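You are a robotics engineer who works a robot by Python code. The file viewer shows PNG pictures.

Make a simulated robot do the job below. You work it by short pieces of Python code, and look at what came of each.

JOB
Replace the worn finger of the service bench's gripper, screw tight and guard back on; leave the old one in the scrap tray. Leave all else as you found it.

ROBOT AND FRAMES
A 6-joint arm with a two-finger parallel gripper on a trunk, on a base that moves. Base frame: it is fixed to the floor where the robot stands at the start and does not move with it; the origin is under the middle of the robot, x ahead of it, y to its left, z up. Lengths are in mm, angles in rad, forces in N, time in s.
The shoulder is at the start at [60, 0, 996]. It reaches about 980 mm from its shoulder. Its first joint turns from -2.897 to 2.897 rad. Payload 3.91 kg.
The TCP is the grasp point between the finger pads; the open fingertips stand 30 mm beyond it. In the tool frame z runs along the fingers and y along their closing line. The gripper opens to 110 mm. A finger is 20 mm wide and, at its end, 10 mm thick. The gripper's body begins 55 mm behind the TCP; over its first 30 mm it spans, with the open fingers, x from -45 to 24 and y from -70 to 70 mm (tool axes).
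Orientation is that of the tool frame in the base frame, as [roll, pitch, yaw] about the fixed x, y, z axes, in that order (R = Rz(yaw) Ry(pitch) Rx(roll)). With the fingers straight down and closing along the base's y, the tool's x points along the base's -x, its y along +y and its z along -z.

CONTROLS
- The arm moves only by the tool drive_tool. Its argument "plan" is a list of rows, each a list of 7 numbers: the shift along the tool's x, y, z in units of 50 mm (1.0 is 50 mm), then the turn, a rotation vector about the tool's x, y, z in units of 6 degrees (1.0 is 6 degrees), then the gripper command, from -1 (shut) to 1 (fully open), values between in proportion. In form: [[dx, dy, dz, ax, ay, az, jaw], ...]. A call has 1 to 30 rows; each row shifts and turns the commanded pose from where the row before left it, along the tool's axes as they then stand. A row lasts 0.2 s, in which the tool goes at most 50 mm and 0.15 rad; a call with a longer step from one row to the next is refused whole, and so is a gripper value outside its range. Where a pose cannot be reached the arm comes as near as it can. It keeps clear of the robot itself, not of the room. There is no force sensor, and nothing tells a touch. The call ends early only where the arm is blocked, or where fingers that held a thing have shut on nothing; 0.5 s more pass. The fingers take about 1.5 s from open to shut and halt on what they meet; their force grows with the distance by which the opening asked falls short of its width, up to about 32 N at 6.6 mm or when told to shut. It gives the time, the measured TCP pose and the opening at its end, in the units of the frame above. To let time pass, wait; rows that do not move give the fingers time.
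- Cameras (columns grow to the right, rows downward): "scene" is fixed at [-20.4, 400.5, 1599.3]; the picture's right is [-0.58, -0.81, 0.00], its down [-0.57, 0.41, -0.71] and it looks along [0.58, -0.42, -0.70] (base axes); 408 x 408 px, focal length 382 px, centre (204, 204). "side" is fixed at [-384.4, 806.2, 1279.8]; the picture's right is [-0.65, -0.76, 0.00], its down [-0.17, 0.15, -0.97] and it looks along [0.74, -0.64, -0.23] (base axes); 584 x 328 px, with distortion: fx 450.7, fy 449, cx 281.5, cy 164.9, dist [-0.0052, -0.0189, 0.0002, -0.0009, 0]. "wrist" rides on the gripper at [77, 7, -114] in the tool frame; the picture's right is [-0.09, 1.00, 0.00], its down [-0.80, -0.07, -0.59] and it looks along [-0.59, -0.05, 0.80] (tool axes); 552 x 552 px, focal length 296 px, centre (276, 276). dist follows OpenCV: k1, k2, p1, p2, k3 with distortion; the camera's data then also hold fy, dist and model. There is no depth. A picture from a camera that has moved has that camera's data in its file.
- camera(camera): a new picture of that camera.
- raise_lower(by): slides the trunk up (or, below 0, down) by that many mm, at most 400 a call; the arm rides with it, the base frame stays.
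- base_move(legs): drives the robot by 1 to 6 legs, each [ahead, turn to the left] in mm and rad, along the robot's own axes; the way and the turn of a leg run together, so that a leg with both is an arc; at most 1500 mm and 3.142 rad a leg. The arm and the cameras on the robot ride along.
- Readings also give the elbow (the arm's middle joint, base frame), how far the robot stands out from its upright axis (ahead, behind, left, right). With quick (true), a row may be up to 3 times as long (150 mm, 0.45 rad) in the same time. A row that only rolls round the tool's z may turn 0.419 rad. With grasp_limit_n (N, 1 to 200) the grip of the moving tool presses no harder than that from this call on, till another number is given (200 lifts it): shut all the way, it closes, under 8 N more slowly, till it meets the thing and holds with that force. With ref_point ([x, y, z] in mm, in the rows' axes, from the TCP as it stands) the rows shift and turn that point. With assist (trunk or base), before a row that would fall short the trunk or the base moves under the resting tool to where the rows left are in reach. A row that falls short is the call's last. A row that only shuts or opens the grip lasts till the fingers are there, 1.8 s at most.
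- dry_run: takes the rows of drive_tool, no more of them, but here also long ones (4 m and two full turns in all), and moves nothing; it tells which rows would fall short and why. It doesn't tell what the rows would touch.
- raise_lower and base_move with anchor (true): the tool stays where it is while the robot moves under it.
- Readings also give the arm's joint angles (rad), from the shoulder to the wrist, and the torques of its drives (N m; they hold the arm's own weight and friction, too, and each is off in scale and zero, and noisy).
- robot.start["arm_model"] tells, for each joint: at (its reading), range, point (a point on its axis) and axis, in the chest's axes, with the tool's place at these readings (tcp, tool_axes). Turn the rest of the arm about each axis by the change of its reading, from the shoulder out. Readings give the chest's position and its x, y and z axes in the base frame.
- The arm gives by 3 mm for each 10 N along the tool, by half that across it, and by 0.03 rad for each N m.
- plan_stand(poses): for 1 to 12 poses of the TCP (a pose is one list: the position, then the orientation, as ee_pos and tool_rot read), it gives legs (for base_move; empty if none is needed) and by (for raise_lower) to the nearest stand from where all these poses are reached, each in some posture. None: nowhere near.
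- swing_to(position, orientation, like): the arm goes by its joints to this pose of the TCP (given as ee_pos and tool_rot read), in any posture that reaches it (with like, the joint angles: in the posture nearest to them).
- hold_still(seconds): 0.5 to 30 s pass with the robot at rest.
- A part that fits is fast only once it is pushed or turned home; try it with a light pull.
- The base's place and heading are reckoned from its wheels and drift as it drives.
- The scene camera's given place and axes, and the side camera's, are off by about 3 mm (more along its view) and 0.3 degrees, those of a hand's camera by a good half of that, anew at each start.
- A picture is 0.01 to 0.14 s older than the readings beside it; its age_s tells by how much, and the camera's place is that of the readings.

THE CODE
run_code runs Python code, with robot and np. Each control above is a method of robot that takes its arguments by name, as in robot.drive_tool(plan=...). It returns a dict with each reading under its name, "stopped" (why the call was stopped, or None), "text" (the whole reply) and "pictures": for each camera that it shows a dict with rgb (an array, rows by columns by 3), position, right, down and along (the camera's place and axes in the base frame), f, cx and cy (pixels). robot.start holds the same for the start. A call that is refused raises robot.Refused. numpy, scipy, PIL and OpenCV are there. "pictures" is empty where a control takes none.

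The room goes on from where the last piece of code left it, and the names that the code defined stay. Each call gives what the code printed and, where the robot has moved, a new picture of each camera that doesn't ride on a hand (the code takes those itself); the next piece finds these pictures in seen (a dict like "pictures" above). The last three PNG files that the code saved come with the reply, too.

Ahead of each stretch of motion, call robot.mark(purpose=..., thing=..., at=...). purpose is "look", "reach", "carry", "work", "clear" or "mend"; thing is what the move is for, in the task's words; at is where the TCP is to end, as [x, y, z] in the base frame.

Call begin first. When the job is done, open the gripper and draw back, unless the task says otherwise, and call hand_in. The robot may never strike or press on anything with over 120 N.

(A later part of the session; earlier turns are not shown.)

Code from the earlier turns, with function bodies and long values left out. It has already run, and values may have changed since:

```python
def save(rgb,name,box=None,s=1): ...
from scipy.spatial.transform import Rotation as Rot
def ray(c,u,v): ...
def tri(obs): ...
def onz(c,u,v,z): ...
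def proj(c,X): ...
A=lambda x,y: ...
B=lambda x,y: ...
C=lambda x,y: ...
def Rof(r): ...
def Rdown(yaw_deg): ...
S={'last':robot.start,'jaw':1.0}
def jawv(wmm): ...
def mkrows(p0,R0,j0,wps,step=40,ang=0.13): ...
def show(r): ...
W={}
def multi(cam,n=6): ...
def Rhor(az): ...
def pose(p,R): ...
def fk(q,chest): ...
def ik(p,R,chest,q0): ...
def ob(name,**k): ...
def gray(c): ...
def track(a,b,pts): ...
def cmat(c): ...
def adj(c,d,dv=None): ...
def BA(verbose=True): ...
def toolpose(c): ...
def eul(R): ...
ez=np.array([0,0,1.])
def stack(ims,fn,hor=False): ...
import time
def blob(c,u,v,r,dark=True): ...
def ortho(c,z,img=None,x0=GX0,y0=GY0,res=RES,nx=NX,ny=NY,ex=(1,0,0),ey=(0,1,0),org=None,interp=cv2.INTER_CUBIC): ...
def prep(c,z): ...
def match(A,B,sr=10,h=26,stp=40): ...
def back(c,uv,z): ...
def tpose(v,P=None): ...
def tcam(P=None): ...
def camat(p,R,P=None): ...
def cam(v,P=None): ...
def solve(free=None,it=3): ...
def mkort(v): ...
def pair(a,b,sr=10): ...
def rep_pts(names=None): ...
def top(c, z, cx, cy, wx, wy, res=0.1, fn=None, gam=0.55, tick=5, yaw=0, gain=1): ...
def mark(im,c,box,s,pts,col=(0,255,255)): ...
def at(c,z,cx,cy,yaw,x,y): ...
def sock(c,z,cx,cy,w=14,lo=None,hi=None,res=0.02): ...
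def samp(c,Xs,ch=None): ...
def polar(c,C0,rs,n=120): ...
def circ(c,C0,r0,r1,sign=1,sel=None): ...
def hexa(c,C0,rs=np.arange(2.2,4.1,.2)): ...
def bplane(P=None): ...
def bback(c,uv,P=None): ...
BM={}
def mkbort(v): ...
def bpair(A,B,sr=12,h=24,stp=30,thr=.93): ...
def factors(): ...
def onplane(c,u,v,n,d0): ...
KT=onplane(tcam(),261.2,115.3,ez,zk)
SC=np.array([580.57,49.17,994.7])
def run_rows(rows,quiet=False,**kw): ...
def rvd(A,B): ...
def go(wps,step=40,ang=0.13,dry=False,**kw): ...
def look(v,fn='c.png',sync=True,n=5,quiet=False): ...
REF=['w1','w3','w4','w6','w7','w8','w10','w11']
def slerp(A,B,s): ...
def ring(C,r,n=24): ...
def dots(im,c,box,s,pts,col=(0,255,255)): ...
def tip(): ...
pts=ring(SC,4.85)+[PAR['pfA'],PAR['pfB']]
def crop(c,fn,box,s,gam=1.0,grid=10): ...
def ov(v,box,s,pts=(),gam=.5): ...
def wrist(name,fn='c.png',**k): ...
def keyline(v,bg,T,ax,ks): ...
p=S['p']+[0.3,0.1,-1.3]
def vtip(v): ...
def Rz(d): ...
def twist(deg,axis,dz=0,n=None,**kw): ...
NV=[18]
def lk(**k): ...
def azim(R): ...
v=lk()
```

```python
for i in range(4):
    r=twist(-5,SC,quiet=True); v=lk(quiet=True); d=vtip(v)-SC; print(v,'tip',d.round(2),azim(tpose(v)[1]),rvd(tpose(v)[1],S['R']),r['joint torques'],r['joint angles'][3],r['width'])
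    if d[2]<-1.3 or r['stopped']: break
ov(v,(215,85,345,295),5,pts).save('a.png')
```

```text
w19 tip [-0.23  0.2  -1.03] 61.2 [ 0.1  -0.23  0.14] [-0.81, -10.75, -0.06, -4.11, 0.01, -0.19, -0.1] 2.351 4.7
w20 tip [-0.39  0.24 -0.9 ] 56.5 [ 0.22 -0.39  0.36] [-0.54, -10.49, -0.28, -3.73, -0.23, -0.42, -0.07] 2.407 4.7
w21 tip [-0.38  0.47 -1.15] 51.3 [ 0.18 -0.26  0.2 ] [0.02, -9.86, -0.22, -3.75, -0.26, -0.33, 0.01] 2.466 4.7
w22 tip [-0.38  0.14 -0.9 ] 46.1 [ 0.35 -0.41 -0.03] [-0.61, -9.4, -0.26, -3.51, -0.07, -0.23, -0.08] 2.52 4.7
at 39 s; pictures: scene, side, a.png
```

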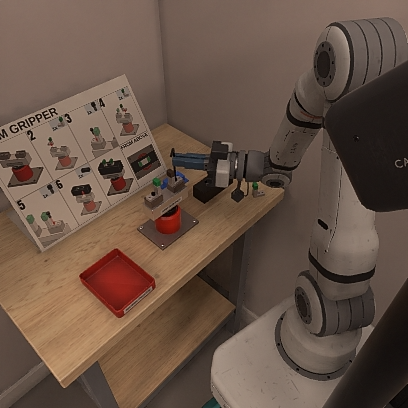

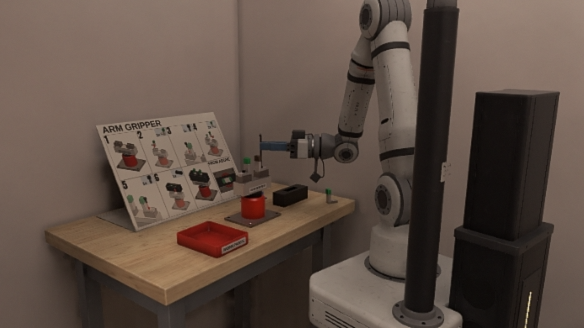

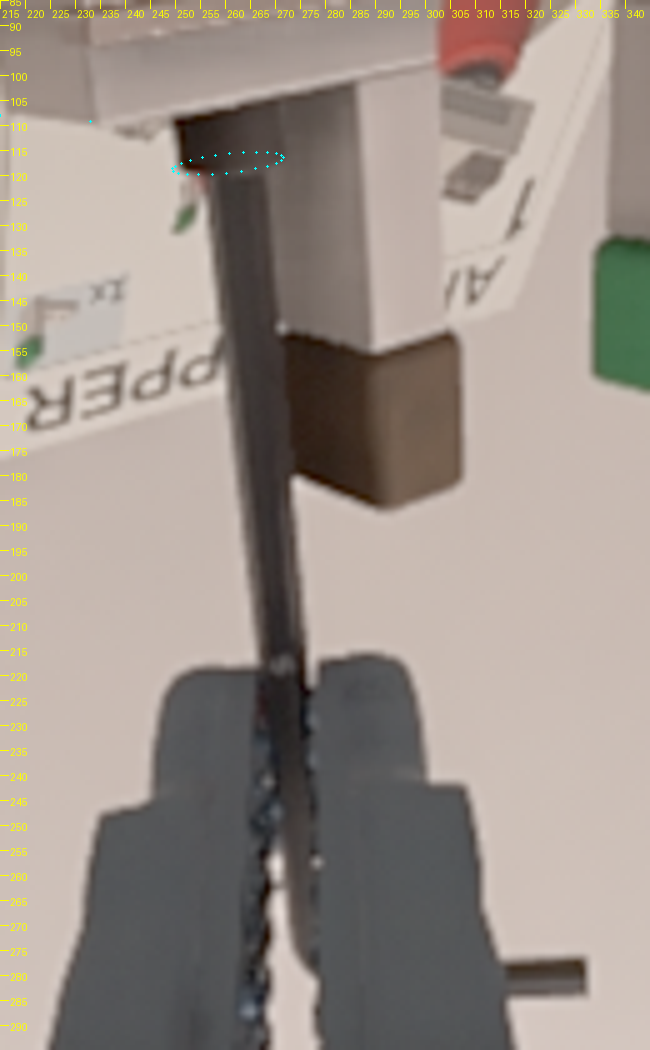

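```python
def twist(deg,axis,dz=0,n=None,dxy=(0,0),**kw):
    n=n or max(1,int(np.ceil(abs(deg)/2.5))); a=np.array([axis[0],axis[1],0]); dd=np.array([dxy[0],dxy[1],dz])
    return go([(a+Rz(deg*(i+1)/n)@(S['p']-a)+dd*(i+1)/n,Rz(deg*(i+1)/n)@S['R']) for i in range(n)],**kw)
for i in range(7):
    r=twist(7,SC,dxy=-0.8*d[:2],quiet=True); v=lk(quiet=True); d=vtip(v)-SC; print(v,'tip',d.round(2),'cmdtip',(tip()-SC).round(2),azim(tpose(v)[1]),rvd(tpose(v)[1],S['R']),r['joint torques'],r['width'])
    if d[2]<-1.45 or r['stopped']: break
ov(v,(215,85,345,295),5,pts).save('a.png')
```

```text
w23 tip [ 0.07 -0.16 -0.94] cmdtip [ 0.25 -0.1  -3.34] 52.1 [ 0.34 -0.08 -1.03] [0.38, -10.77, -0.03, -4.68, 0.32, 0.49, -0.1] 4.7
w24 tip [ 0.02 -0.07 -0.84] cmdtip [ 0.21  0.06 -3.34] 59.6 [ 0.27 -0.22 -0.51] [0.39, -10.7, -0.17, -4.26, -0.21, -0.51, -0.06] 4.7
w25 tip [ 0.5  -0.27 -0.67] cmdtip [ 0.18  0.14 -3.34] 66.1 [ 0.59 -0.06 -0.97] [-0.63, -11.73, -0.33, -4.33, -0.21, -0.46, -0.07] 4.7
w26 tip [ 0.24 -0.08 -0.81] cmdtip [-0.23  0.37 -3.34] 73.1 [ 0.42 -0.06 -1.01] [-0.43, -12.57, -0.14, -3.97, -0.2, -0.31, -0.11] 4.7
w27 tip [ 0.35 -0.05 -0.87] cmdtip [-0.47  0.4  -3.34] 80.3 [ 0.6  -0.18 -0.78] [-0.42, -14.07, -0.15, -4.51, -0.23, -0.29, -0.08] 4.7
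w28 tip [ 0.39 -0.08 -0.98] cmdtip [-0.79  0.38 -3.34] 87.3 [ 0.28 -0.04 -0.8 ] [-0.3, -14.8, -0.19, -4.7, -0.38, -0.25, 0.01] 4.7
w29 tip [-0.4  -0.02 -1.29] cmdtip [-1.15  0.34 -3.34] 94.6 [ 0.38 -0.03 -0.48] [-0.19, -17.24, -0.13, -4.57, -0.12, 0.27, 0.0] 4.7
at 46 s; pictures: scene, side, a.png
```

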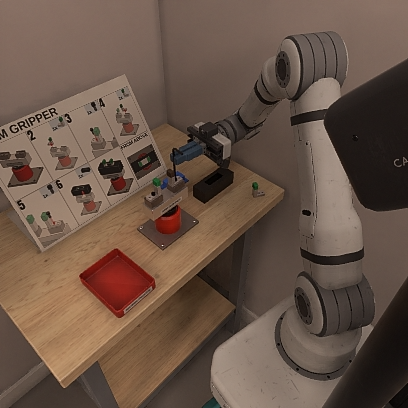

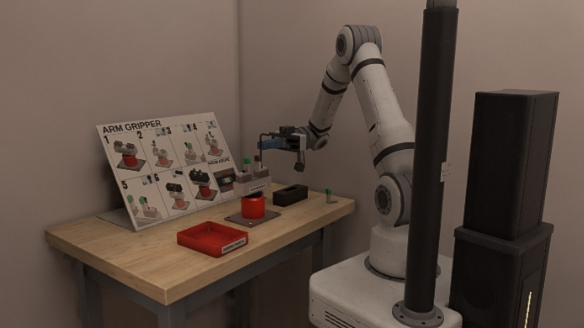

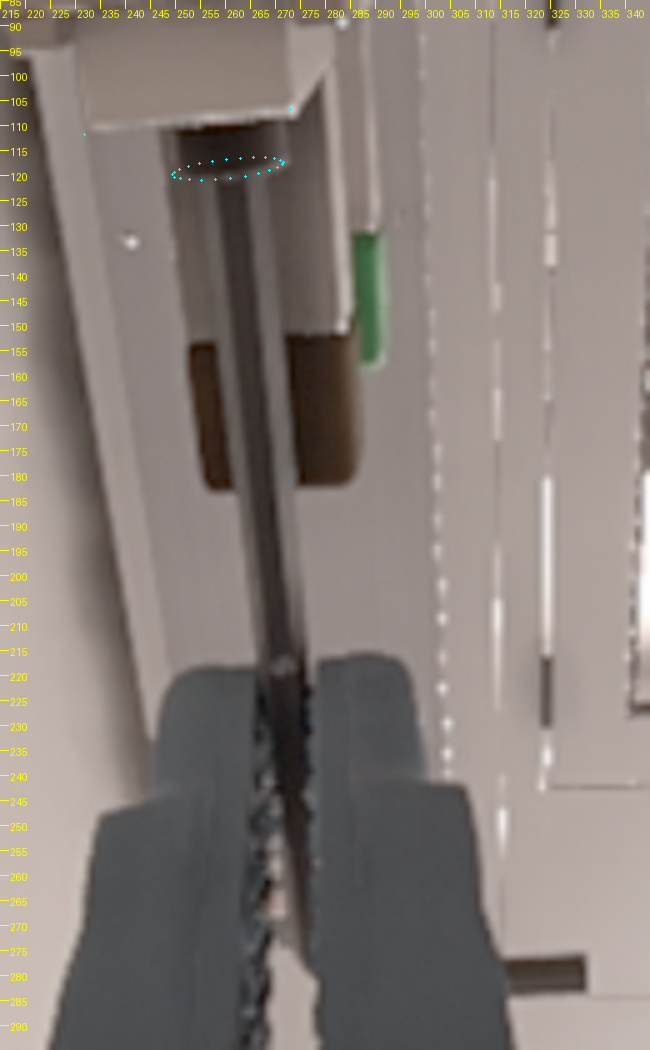

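```python
def st(r):
    v=lk(quiet=True); d=vtip(v)-SC; print(v,'tip',d.round(2),'cmdtip',(tip()-SC).round(2),azim(tpose(v)[1]),rvd(tpose(v)[1],S['R']),r['joint torques'],r['width']); return v,d
r=twist(5,SC,dxy=(0.6,-0.1),dz=-0.4,quiet=True); v,d=st(r)
```

```text
w30 tip [-1.03 -0.21 -3.02] cmdtip [-0.57  0.14 -3.74] 99.9 [-0.01  0.17 -0.17] [-0.28, -19.29, -0.13, -6.28, 0.73, 0.97, -0.05] 4.7
at 46 s; pictures: scene, side
```

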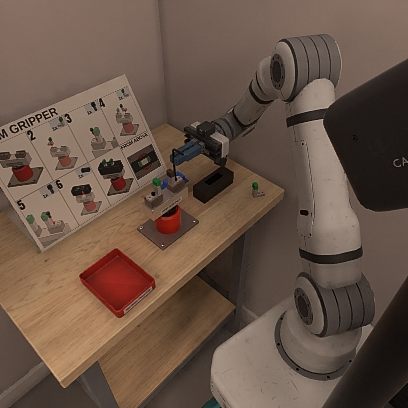

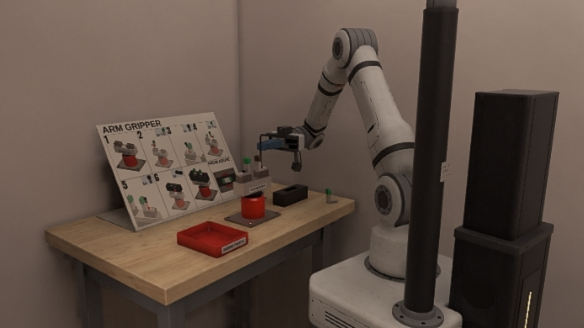

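```python
i1=ov(v,(225,95,305,190),8,pts)
r=go([(S['p']+[0.4,0,-2.4],None,None,.8)],quiet=True); v,d=st(r)
stack([i1,ov(v,(225,95,305,190),8,pts)],'a.png',True); save(W[v]['rgb'],'c.png',None,2)
print({k:len(m[0]) for k,m in BM.items() if v in k})
```

```text
w31 tip [-0.2   0.28 -3.87] cmdtip [-0.17  0.14 -6.14] 99.7 [ 0.2   0.   -0.35] [-0.82, -15.92, -0.3, -5.39, -0.04, -0.38, -0.12] 4.7
{('sc', 'w31'): 74}
at 47 s; pictures: scene, side, a.png, c.png
```

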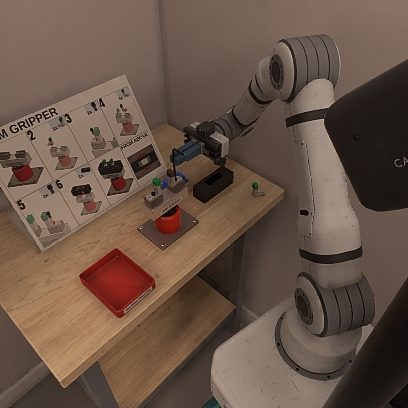

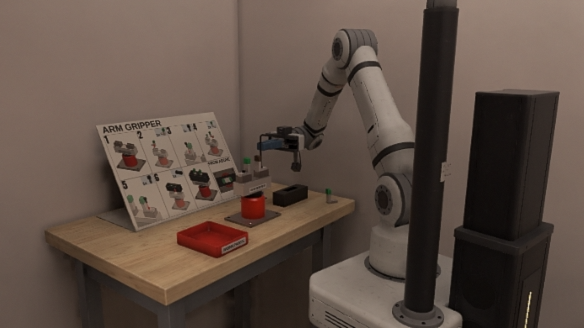

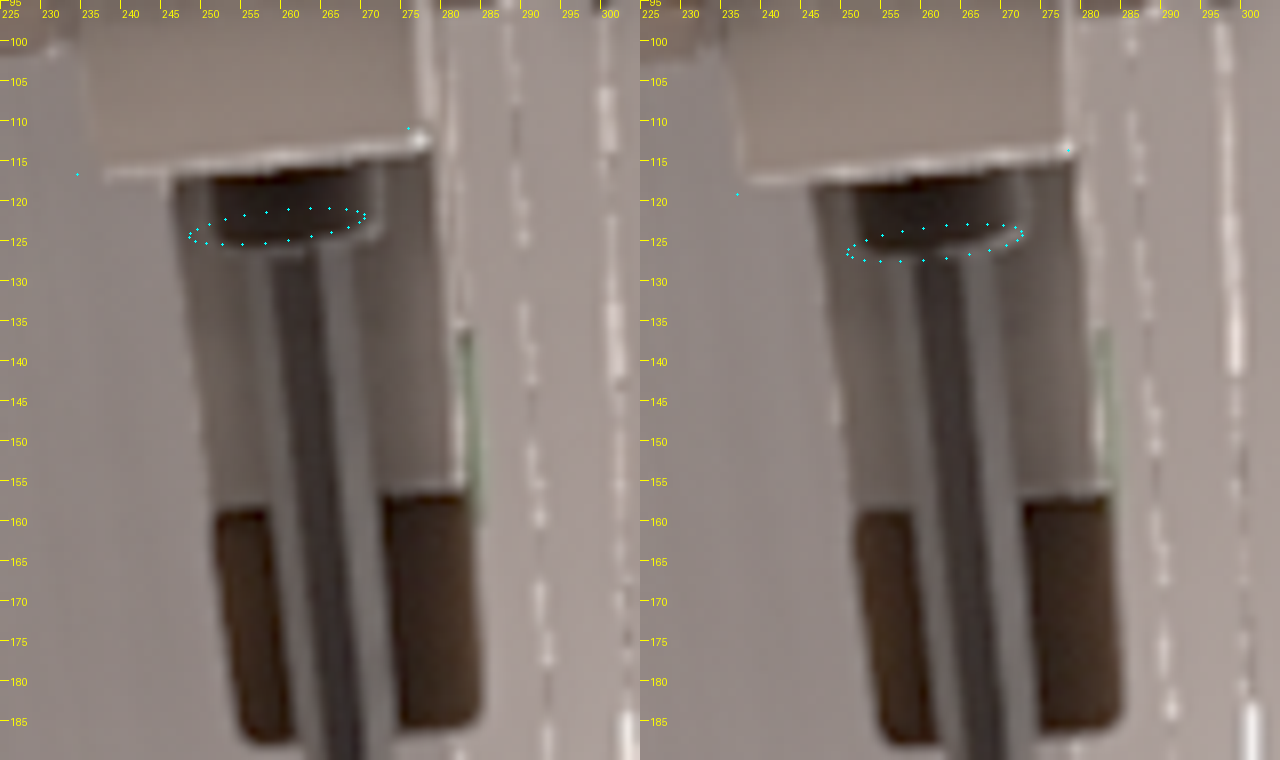

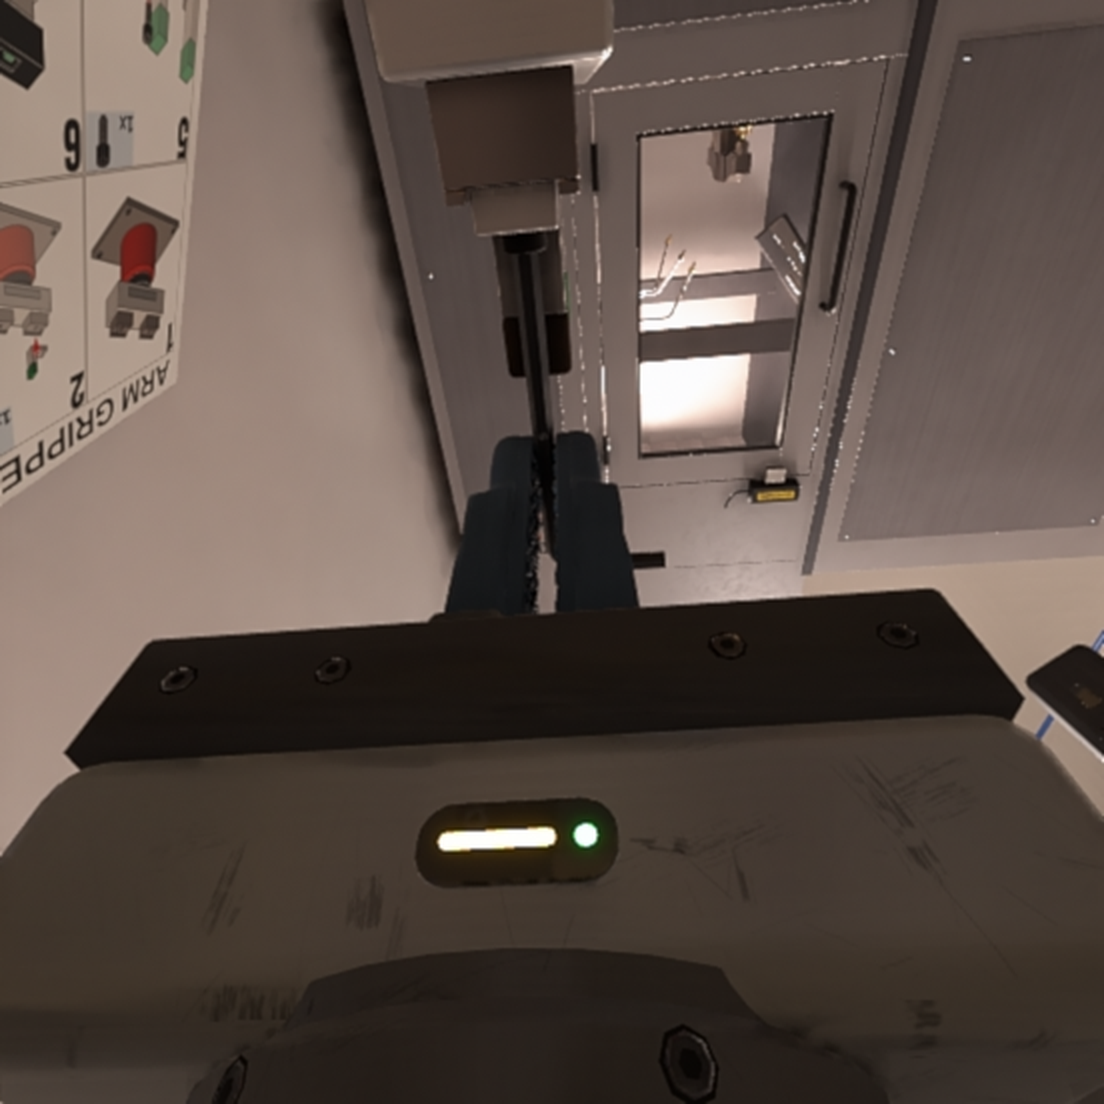

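```python
PH,RHK=tpose(v); PHc,RHc=S['p'].copy(),S['R'].copy()
robot.mark(purpose='clear',thing='hex key',at=list(S['p']-S['R'][:,2]*25))
p=S['p']+ez*1.3
r=go([(p,None),(p,None,jawv(14))]); v=lk(fn='c.png')
W['sc32']=multi('scene',8);W['sd32']=multi('side',8)
kp=[SC+ez*(k-3.7) for k in range(0,92,10)]
stack([ov(v,(225,95,345,300),4,pts+kp),ov('sc32',(160,135,190,190),14,kp),ov('sd32',(245,125,275,180),14,kp)],'a.png',True);
```

```text
t 48.0 pos [585.2, 22.1, 1048.8] w 13.6 stop None q [0.358, 0.579, 0.0, 1.876, 1.148, 1.899, -2.524] tq [-0.38, -19.77, -0.2, -5.94, 0.56, 0.85, -0.09]
  read-cmd [-0.2  0.2  0.3] [ 0.22  0.14 -0.46]
w32 vis [ 585.59   21.53 1048.06] sd [0.22 0.23 0.24] vis-cmd [ 0.2  -0.35 -0.43] [ 0.28  0.13 -0.29] vis-pure [ 0.67 -0.92 -0.38] [0.23 0.17 0.01] m 0 76
at 48 s; pictures: scene, side, c.png, a.png
```

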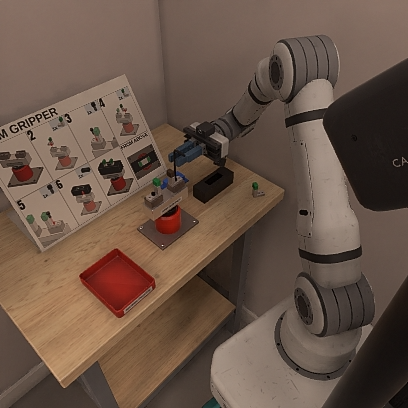

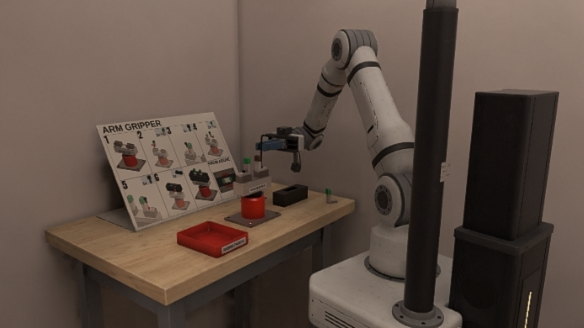

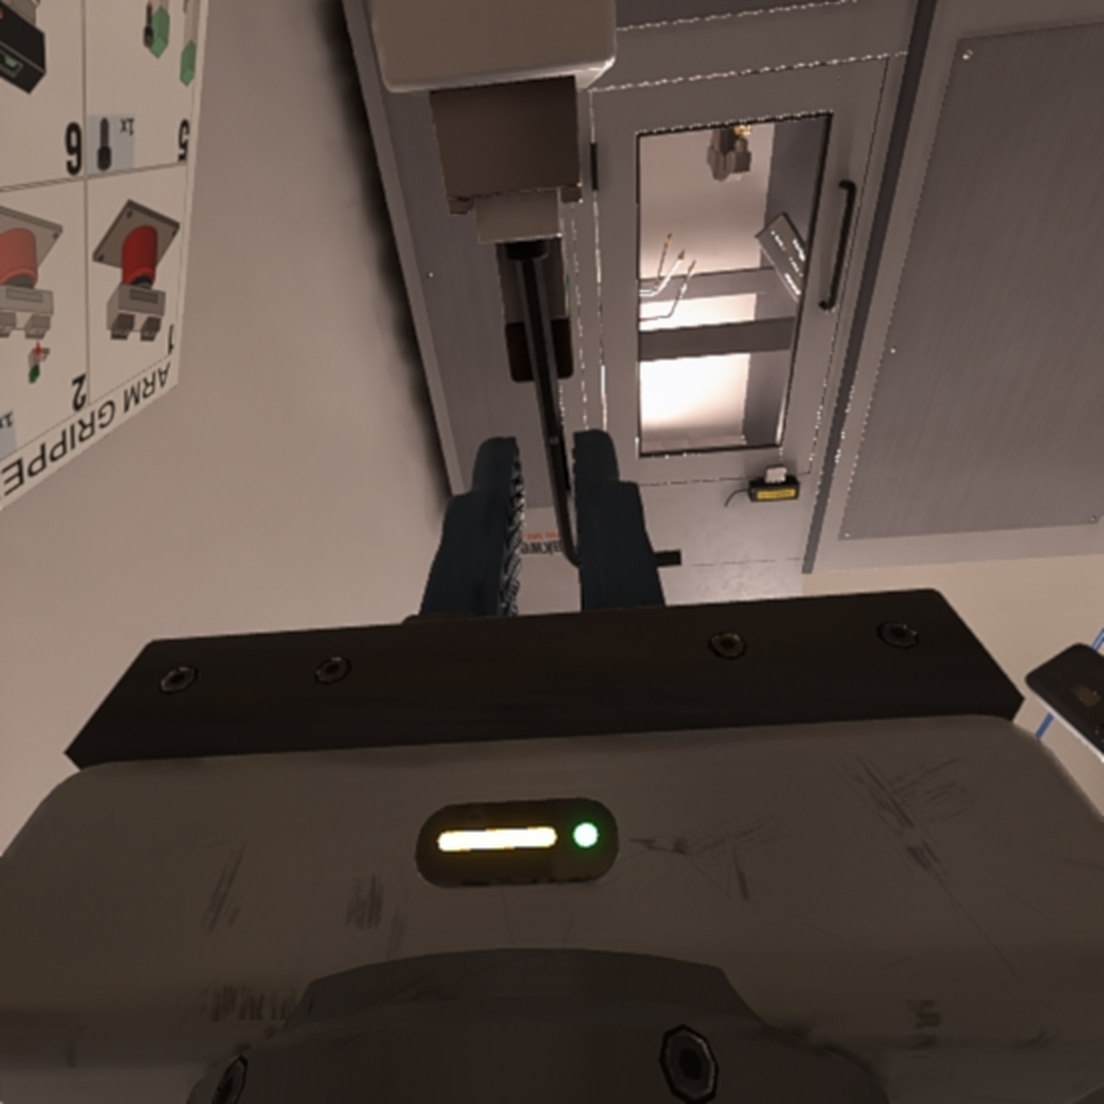

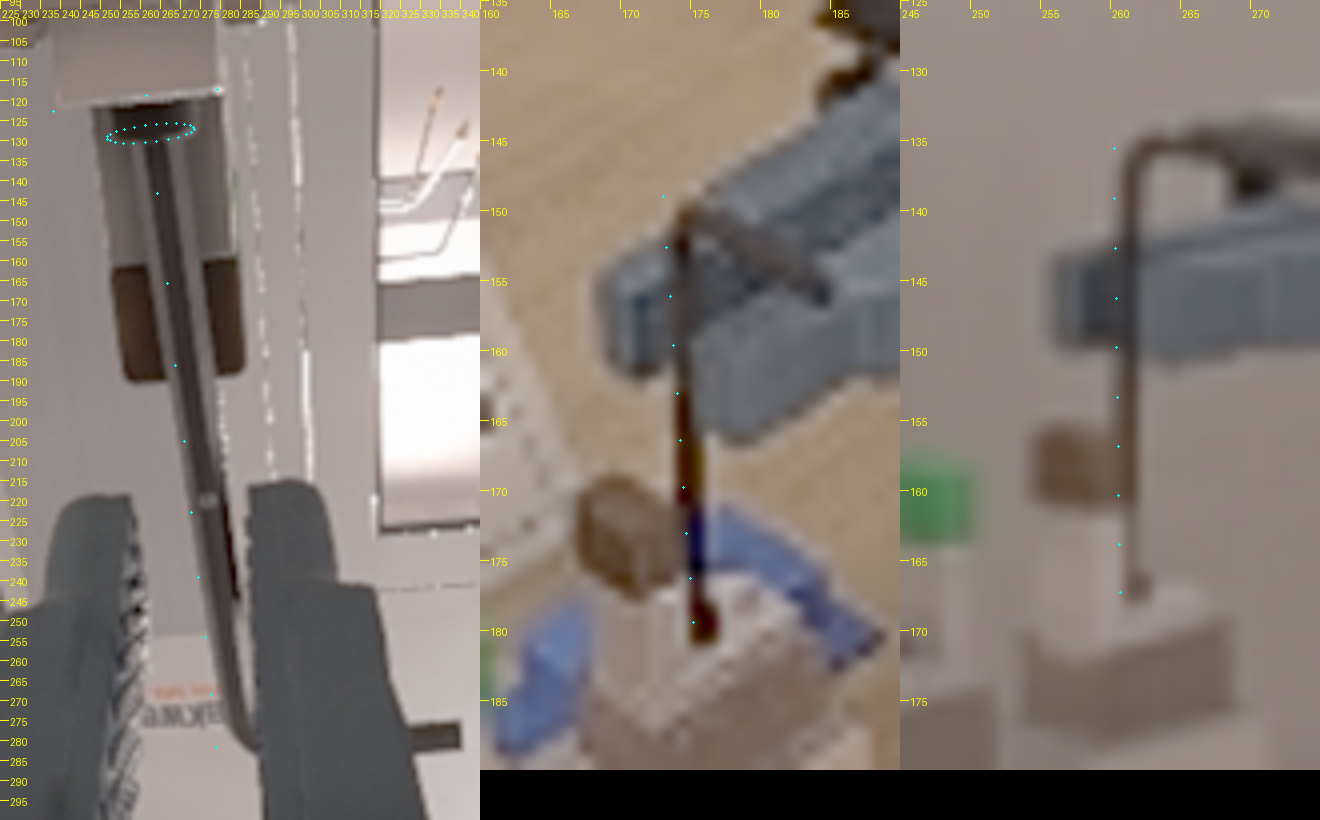

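```python
r=go([(S['p'],None,jawv(22))]); v=lk()
stack([ov('w32',(225,95,345,300),4,kp),ov(v,(225,95,345,300),4,kp)],'a.png',True);
```

```text
t 48.6 pos [586.4, 20.8, 1049.0] w 21.6 stop None q [0.358, 0.578, 0.0, 1.874, 1.148, 1.899, -2.522] tq [-0.21, -19.36, -0.08, -6.23, 0.56, 0.95, -0.05]
  read-cmd [ 1.  -1.1  0.5] [ 0.25  0.19 -0.57]
w33 vis [ 585.71   21.56 1049.01] sd [0.22 0.23 0.24] vis-cmd [ 0.32 -0.32  0.53] [ 0.28  0.09 -0.28] vis-pure [ 0.78 -0.88  0.58] [0.23 0.13 0.01] m 0 76
at 49 s; pictures: scene, side, a.png
```

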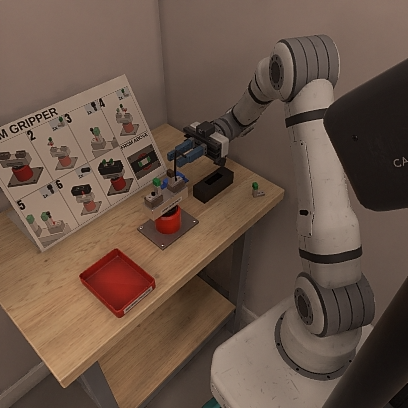

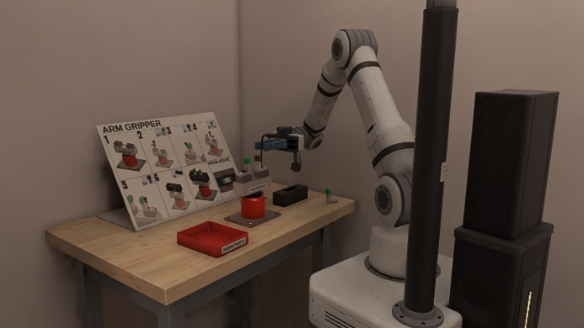

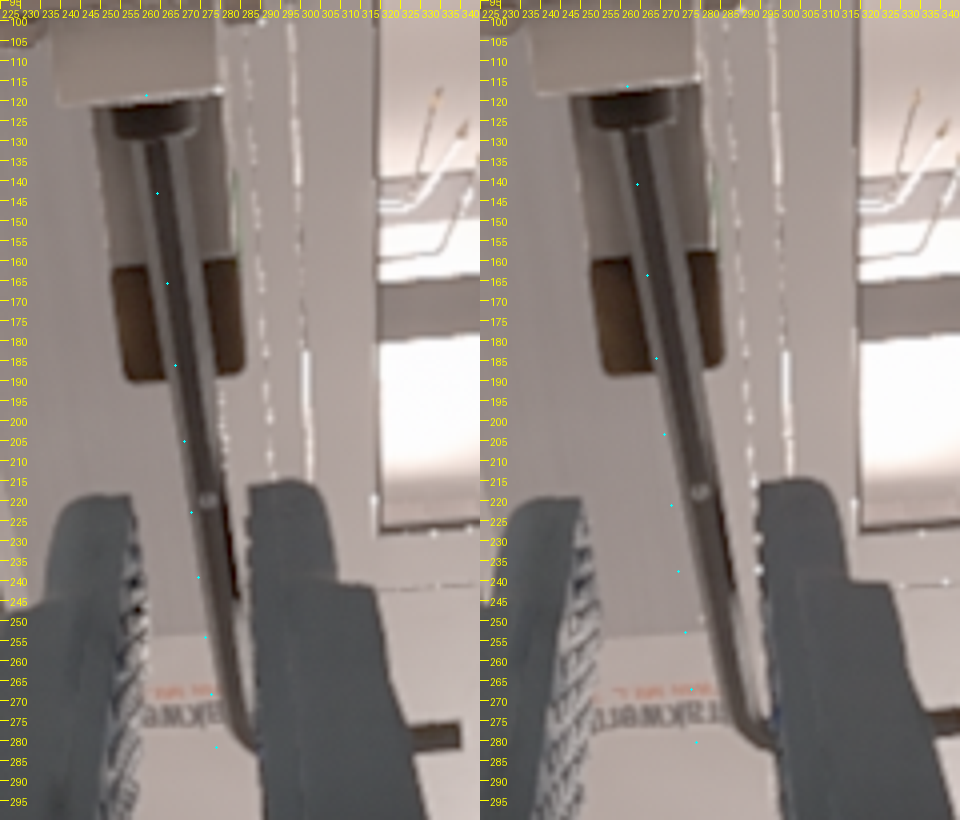

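```python
time.sleep(1.5)
c2=multi('wrist',5); print('creep px',(track(W[v],c2,[(280,218),(288,262),(338,275)])-np.array([(280,218),(288,262),(338,275)])).round(2))
W['sc33']=multi('scene',8);W['sd33']=multi('side',8)
def keymodel(T,lean,laz,saz):
    a=np.array([np.sin(np.radians(lean))*np.cos(np.radians(laz)),np.sin(np.radians(lean))*np.sin(np.radians(laz)),np.cos(np.radians(lean))])
    s=np.array([np.cos(np.radians(saz)),np.sin(np.radians(saz)),0]); s=s-a*(s@a); s/=np.linalg.norm(s)
    return a,s,[T+a*k for k in range(0,85,10)]+[T+a*91.5+s*k for k in (10,20,33)]
T0=SC-ez*3.6
a_,s_,kp=keymodel(T0,4.7,190,190)
stack([ov(v,(225,95,355,300),4,kp),ov('sc33',(160,135,190,190),14,kp),ov('sd33',(245,125,275,180),14,kp)],'a.png',True);
def Rgrip(a,s): z=-a; x=-s; return np.stack([x,np.cross(z,x),z],1)
a_,s_,_=keymodel(T0,4.7,190,196.5); RG=Rgrip(a_,s_)
KT2=np.array([6,0,91.5+17.]); pG=T0-RG@KT2; print(pG)
q,e=ik(pG,RG,np.array(S['last']['chest position']),[-.1,.15,0,1.8,0,1.2,2.9]); print(np.degrees(q).round(1),e)
```

```text
creep px [[-0.   -0.02]
 [ 0.01  0.03]
 [-0.01 -0.  ]]
[ 566.08220512   45.9234165  1098.74670685]
[ -6.    2.2   0.  107.8   0.4  65.3 169.3] 4.1460738534133213e-13
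at 49 s; pictures: a.png
```

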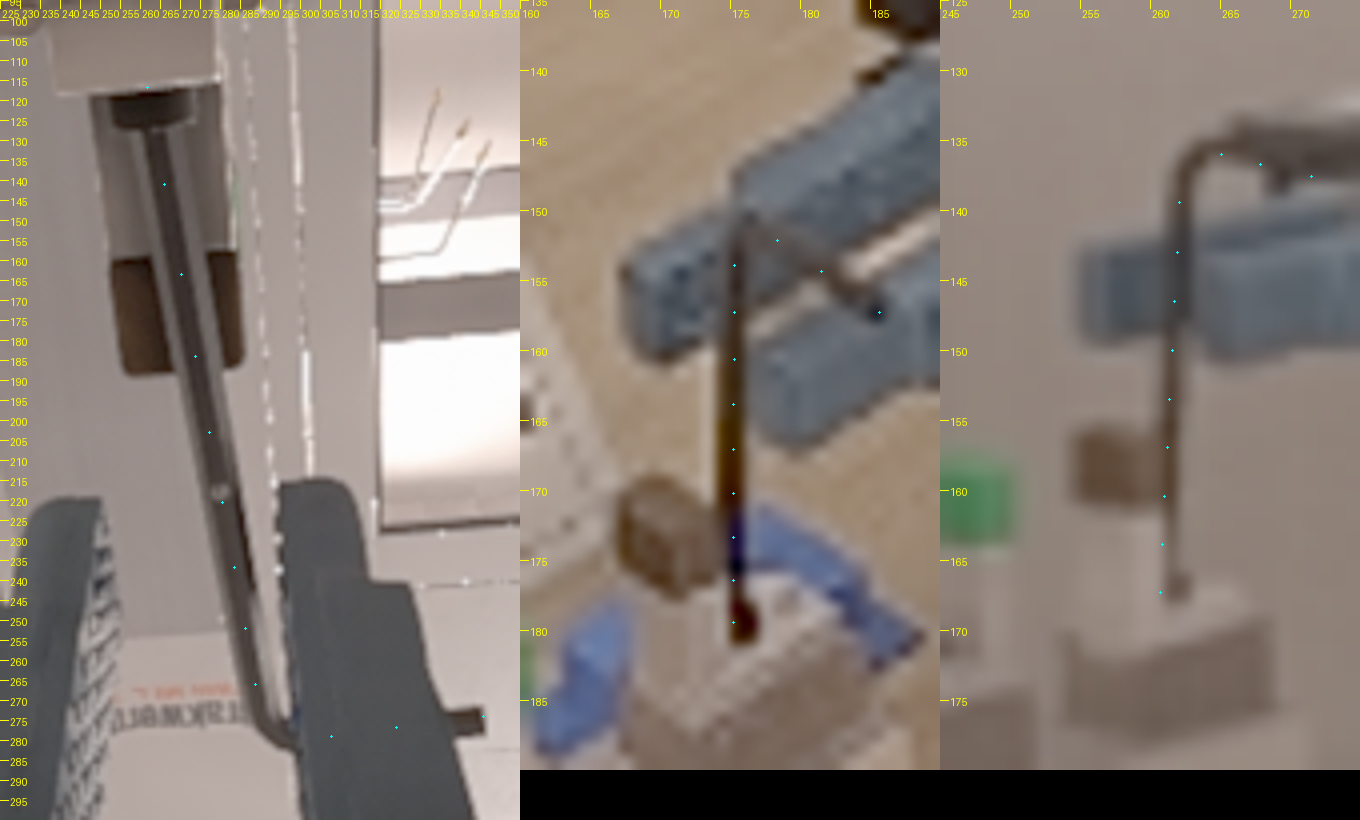

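```python
S['p'],S['R']=tpose(v)
a_,s_,_=keymodel(T0,4.6,190,195.5); RG=Rgrip(a_,s_); KT2=np.array([6,0,99.5]); pG=T0-RG@KT2
R0=S['R']; d0=R0[:,2]; F0=S['p']+28*d0; FG=pG+28*RG[:,2]
def alignz(R,z):
    ax=np.cross(R[:,2],z); return Rot.from_rotvec(ax/np.linalg.norm(ax)*np.arccos(R[:,2]@z)).as_matrix()@R
R1=alignz(R0,RG[:,2]); roll=np.degrees(Rot.from_matrix(R1.T@RG).as_rotvec()[2])%360; print('roll',roll)
def at_(F,s,ro,j=None):
    R=slerp(R0,R1,s)@Rz(ro); return (np.array(F)-28*R[:,2],R,j)
w_a=[at_(F0-6*d0,0.0,0),at_(F0-13*d0,0.04,0),at_(F0-19*d0+ez*8,0.12,0),at_(F0-23*d0+ez*25,0.21,0),at_(F0-25*d0+ez*45,0.30,1),at_(F0-25*d0+ez*62,0.37,6)]
Fa=F0-25*d0+ez*62; Fb=FG+a_*50; N=34
w_b=[at_(Fa+(Fb-Fa)*t+ez*14*np.sin(np.pi*t),0.37+0.63*t,6+(roll-6)*t) for t in np.arange(1,N+1)/N]
allw=w_a+w_b; q=S['last']['joint angles']; ch=np.array(S['last']['chest position'])
for i,wp in enumerate(allw):
    q,e=ik(wp[0],wp[1],ch,q)
    if i<6 or i%6==3: print(i,np.degrees(q).round(0),round(e,1),'wrist',(wp[0]-205*wp[1][:,2]).round(0),'cam',(wp[0]+wp[1]@[77,7,-114]).round(0))
rows=mkrows(S['p'],S['R'],S['jaw'],allw,45,.149); print(len(rows))
print(robot.dry_run(plan=rows[:30])['text'])
```

```text
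roll 259.6082836950728
0 [  21.   34.    0.  107.   65.  109. -144.] 0.0 wrist [ 622. -186. 1048.] cam [599. -98. 972.]
1 [  22.   32.    0.  106.   64.  108. -143.] 0.0 wrist [ 622. -193. 1063.] cam [ 600. -109.  981.]
2 [  22.   29.    0.  105.   60.  104. -140.] 0.0 wrist [ 620. -196. 1100.] cam [ 601. -122. 1007.]
3 [  22.   24.    0.  103.   56.  100. -136.] 0.0 wrist [ 616. -192. 1149.] cam [ 601. -132. 1046.]
4 [  21.   20.    0.  101.   52.   97. -130.] 0.0 wrist [ 612. -182. 1199.] cam [ 599. -137. 1089.]
5 [  20.   17.    0.  100.   49.   95. -121.] 0.0 wrist [ 608. -169. 1238.] cam [ 590. -137. 1125.]
9 [ 18.  14.   0.  99.  45.  92. -88.] 0.0 wrist [ 601. -151. 1265.] cam [ 549. -125. 1161.]
15 [ 15.  10.   0.  99.  38.  87. -38.] 0.0 wrist [ 591. -120. 1300.] cam [ 510.  -74. 1225.]
21 [11.  7.  0. 99. 30. 83. 12.] 0.0 wrist [ 580.  -83. 1326.] cam [ 514.   -0. 1271.]
27 [  6.   4.   0. 100.  21.  78.  64.] 0.0 wrist [ 569.  -43. 1342.] cam [ 556.   60. 1283.]
33 [  0.   2.   0. 101.  11.  74. 116.] 0.0 wrist [ 5.580e+02 -1.000e+00  1.348e+03] cam [ 605.   78. 1272.]
39 [ -6.   1.   0. 103.   0.  72. 170.] 0.0 wrist [ 547.   43. 1344.] cam [ 630.   58. 1259.]
40
every row is in reach
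at 49 s; pictures: scene, side
```

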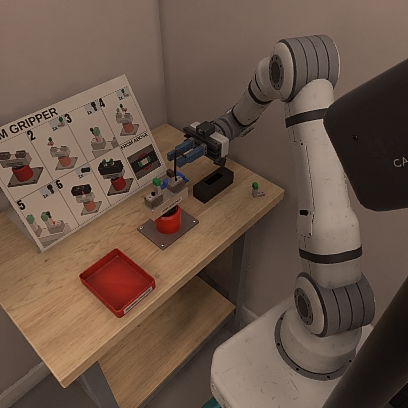

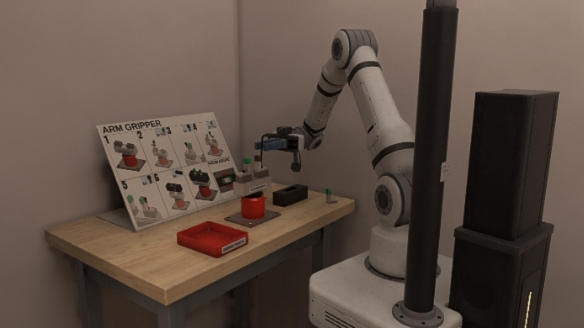

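```python
robot.mark(purpose='reach',thing='hex key',at=list(pG))
r=run_rows(rows[:30])
if not r['stopped']: r=run_rows(rows[30:])
v=lk(fn='c.png')
ov(v,(215,130,335,310),6,kp+ring(SC,4.85)).save('a.png')
```

```text
t 55.1 pos [570.4, 32.8, 1149.0] w 21.6 stop None q [0.063, 0.051, 0.0, 1.752, 0.305, 1.339, 1.428] tq [-0.54, -11.69, -0.1, -9.42, 0.18, 0.08, -0.02]
  read-cmd [ 0.1  1.5 -0.4] [-0.39 -0.03 -0.37]
t 57.4 pos [564.0, 46.5, 1138.9] w 21.6 stop None q [-0.108, 0.01, 0.0, 1.805, 0.002, 1.246, 2.985] tq [-0.29, -10.88, -0.23, -9.28, -0.11, -0.19, -0.09]
  read-cmd [ 1.   1.  -0.7] [-0.2  -0.12 -0.2 ]
w34 vis [ 563.     46.73 1138.94] sd [0.16 0.12 0.04] vis-cmd [ 0.    1.25 -0.7 ] [-0.18  0.1   0.15] vis-pure [0.99 0.   0.02] [0.05 0.24 0.16] m 163 0
at 57 s; pictures: scene, side, c.png, a.png
```

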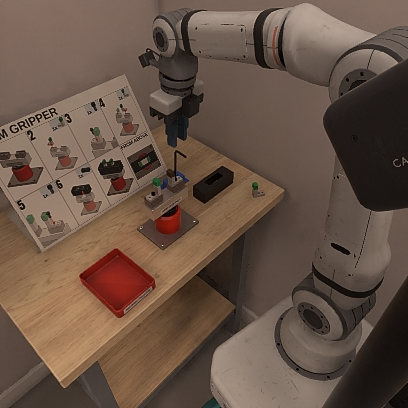

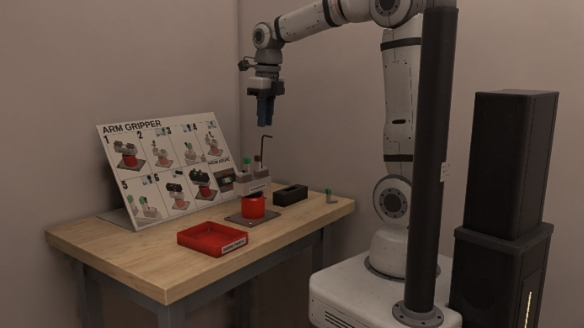

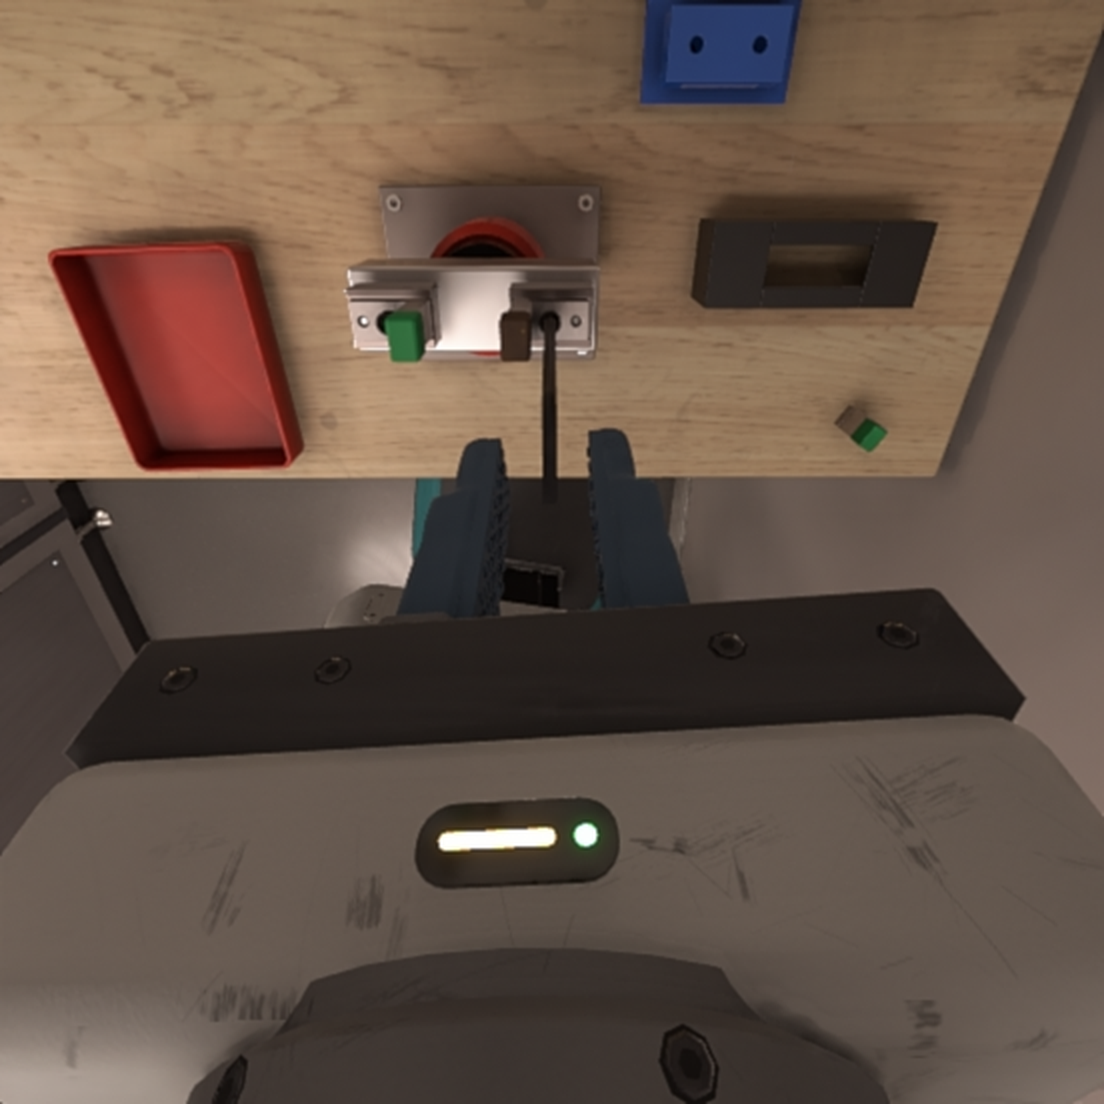

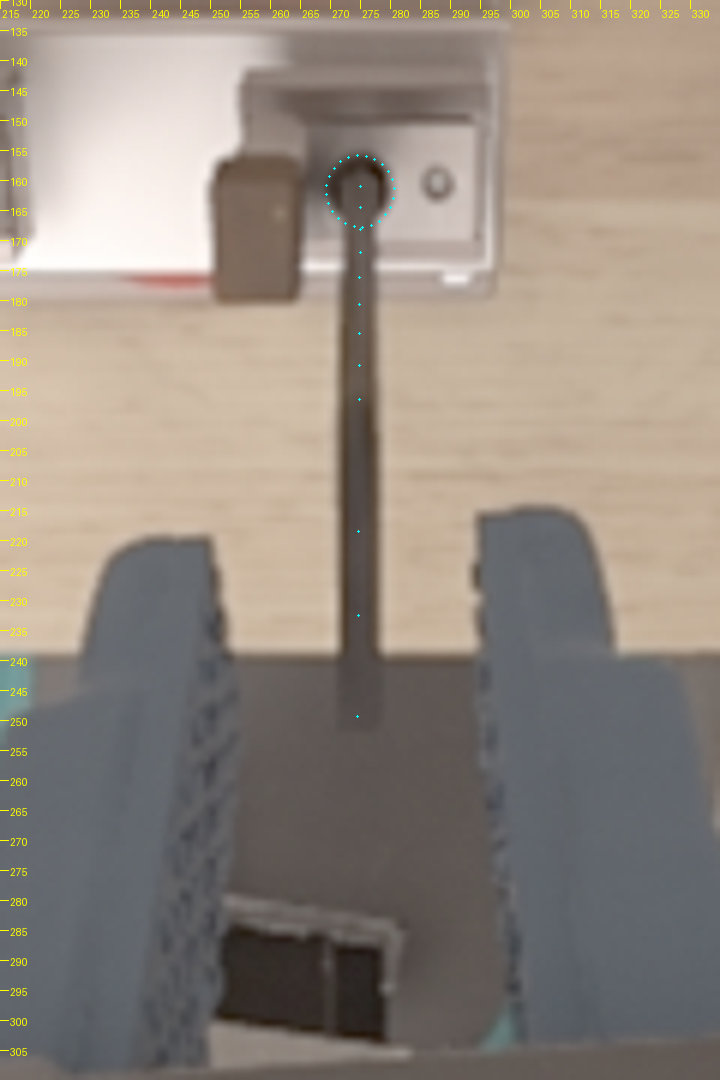

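```python
ob('h1',w34=blob(W[v],380,22.5,8));ob('h2',w34=blob(W[v],348.3,22.2,8)); REF.append(v); mkort(v)
def pure():
    S['p']=S['pc']+[0.8,-0.2,0.3]; S['R']=Rot.from_rotvec(np.radians([0.03,0.12,0.15])).as_matrix()@S['Rc']
pure()
r=go([(pG+a_*14,RG,jawv(18),18),(pG,RG,jawv(16),7),(pG,None),(pG,None)]); v=lk(); 
p,R=tpose(v); print('tip in tool',R.T@(T0-p))
r=go([(S['p'],None,-1)]); v=lk(fn='c.png')
p,R=tpose(v); print('tip in tool',R.T@(T0-p))
W['sc36']=multi('scene',8);W['sd36']=multi('side',8)
stack([ov(v,(225,130,325,300),4,kp),ov('sc36',(160,135,190,190),14,kp),ov('sd36',(245,125,275,180),14,kp)],'a.png',True);
```

```text
t 58.8 pos [566.8, 46.6, 1089.7] w 17.6 stop None q [-0.108, 0.047, 0.0, 1.897, 0.002, 1.117, 2.979] tq [-0.2, -10.96, -0.23, -9.07, -0.09, -0.17, -0.06]
  read-cmd [-0.1  0.4 -0.1] [-0.2  -0.12 -0.08]
w35 vis [ 567.05   46.69 1090.39] sd [0.1  0.07 0.03] vis-cmd [0.11 0.5  0.59] [-0.23 -0.02 -0.16] vis-pure [0.8  0.34 0.88] [-0.2   0.1  -0.01] m 212 0
tip in tool [5.79288692e+00 2.04715211e-02 1.00071584e+02]
t 59.6 pos [567.7, 46.9, 1089.1] w 4.2 stop None q [-0.108, 0.047, 0.0, 1.895, 0.002, 1.117, 2.981] tq [-0.36, -11.09, -0.31, -8.18, -0.09, -0.08, -0.05]
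  read-cmd [ 0.8  0.7 -0.7] [-0.2  -0.12 -0.2 ]
w36 vis [ 567.56   46.74 1090.57] sd [0.09 0.07 0.03] vis-cmd [0.61 0.56 0.77] [-0.25 -0.06 -0.22] vis-pure [1.31 0.4  1.06] [-0.22  0.06 -0.07] m 226 0
tip in tool [  5.22833485  -0.12569945 100.20637136]
at 60 s; pictures: scene, side, c.png, a.png
```

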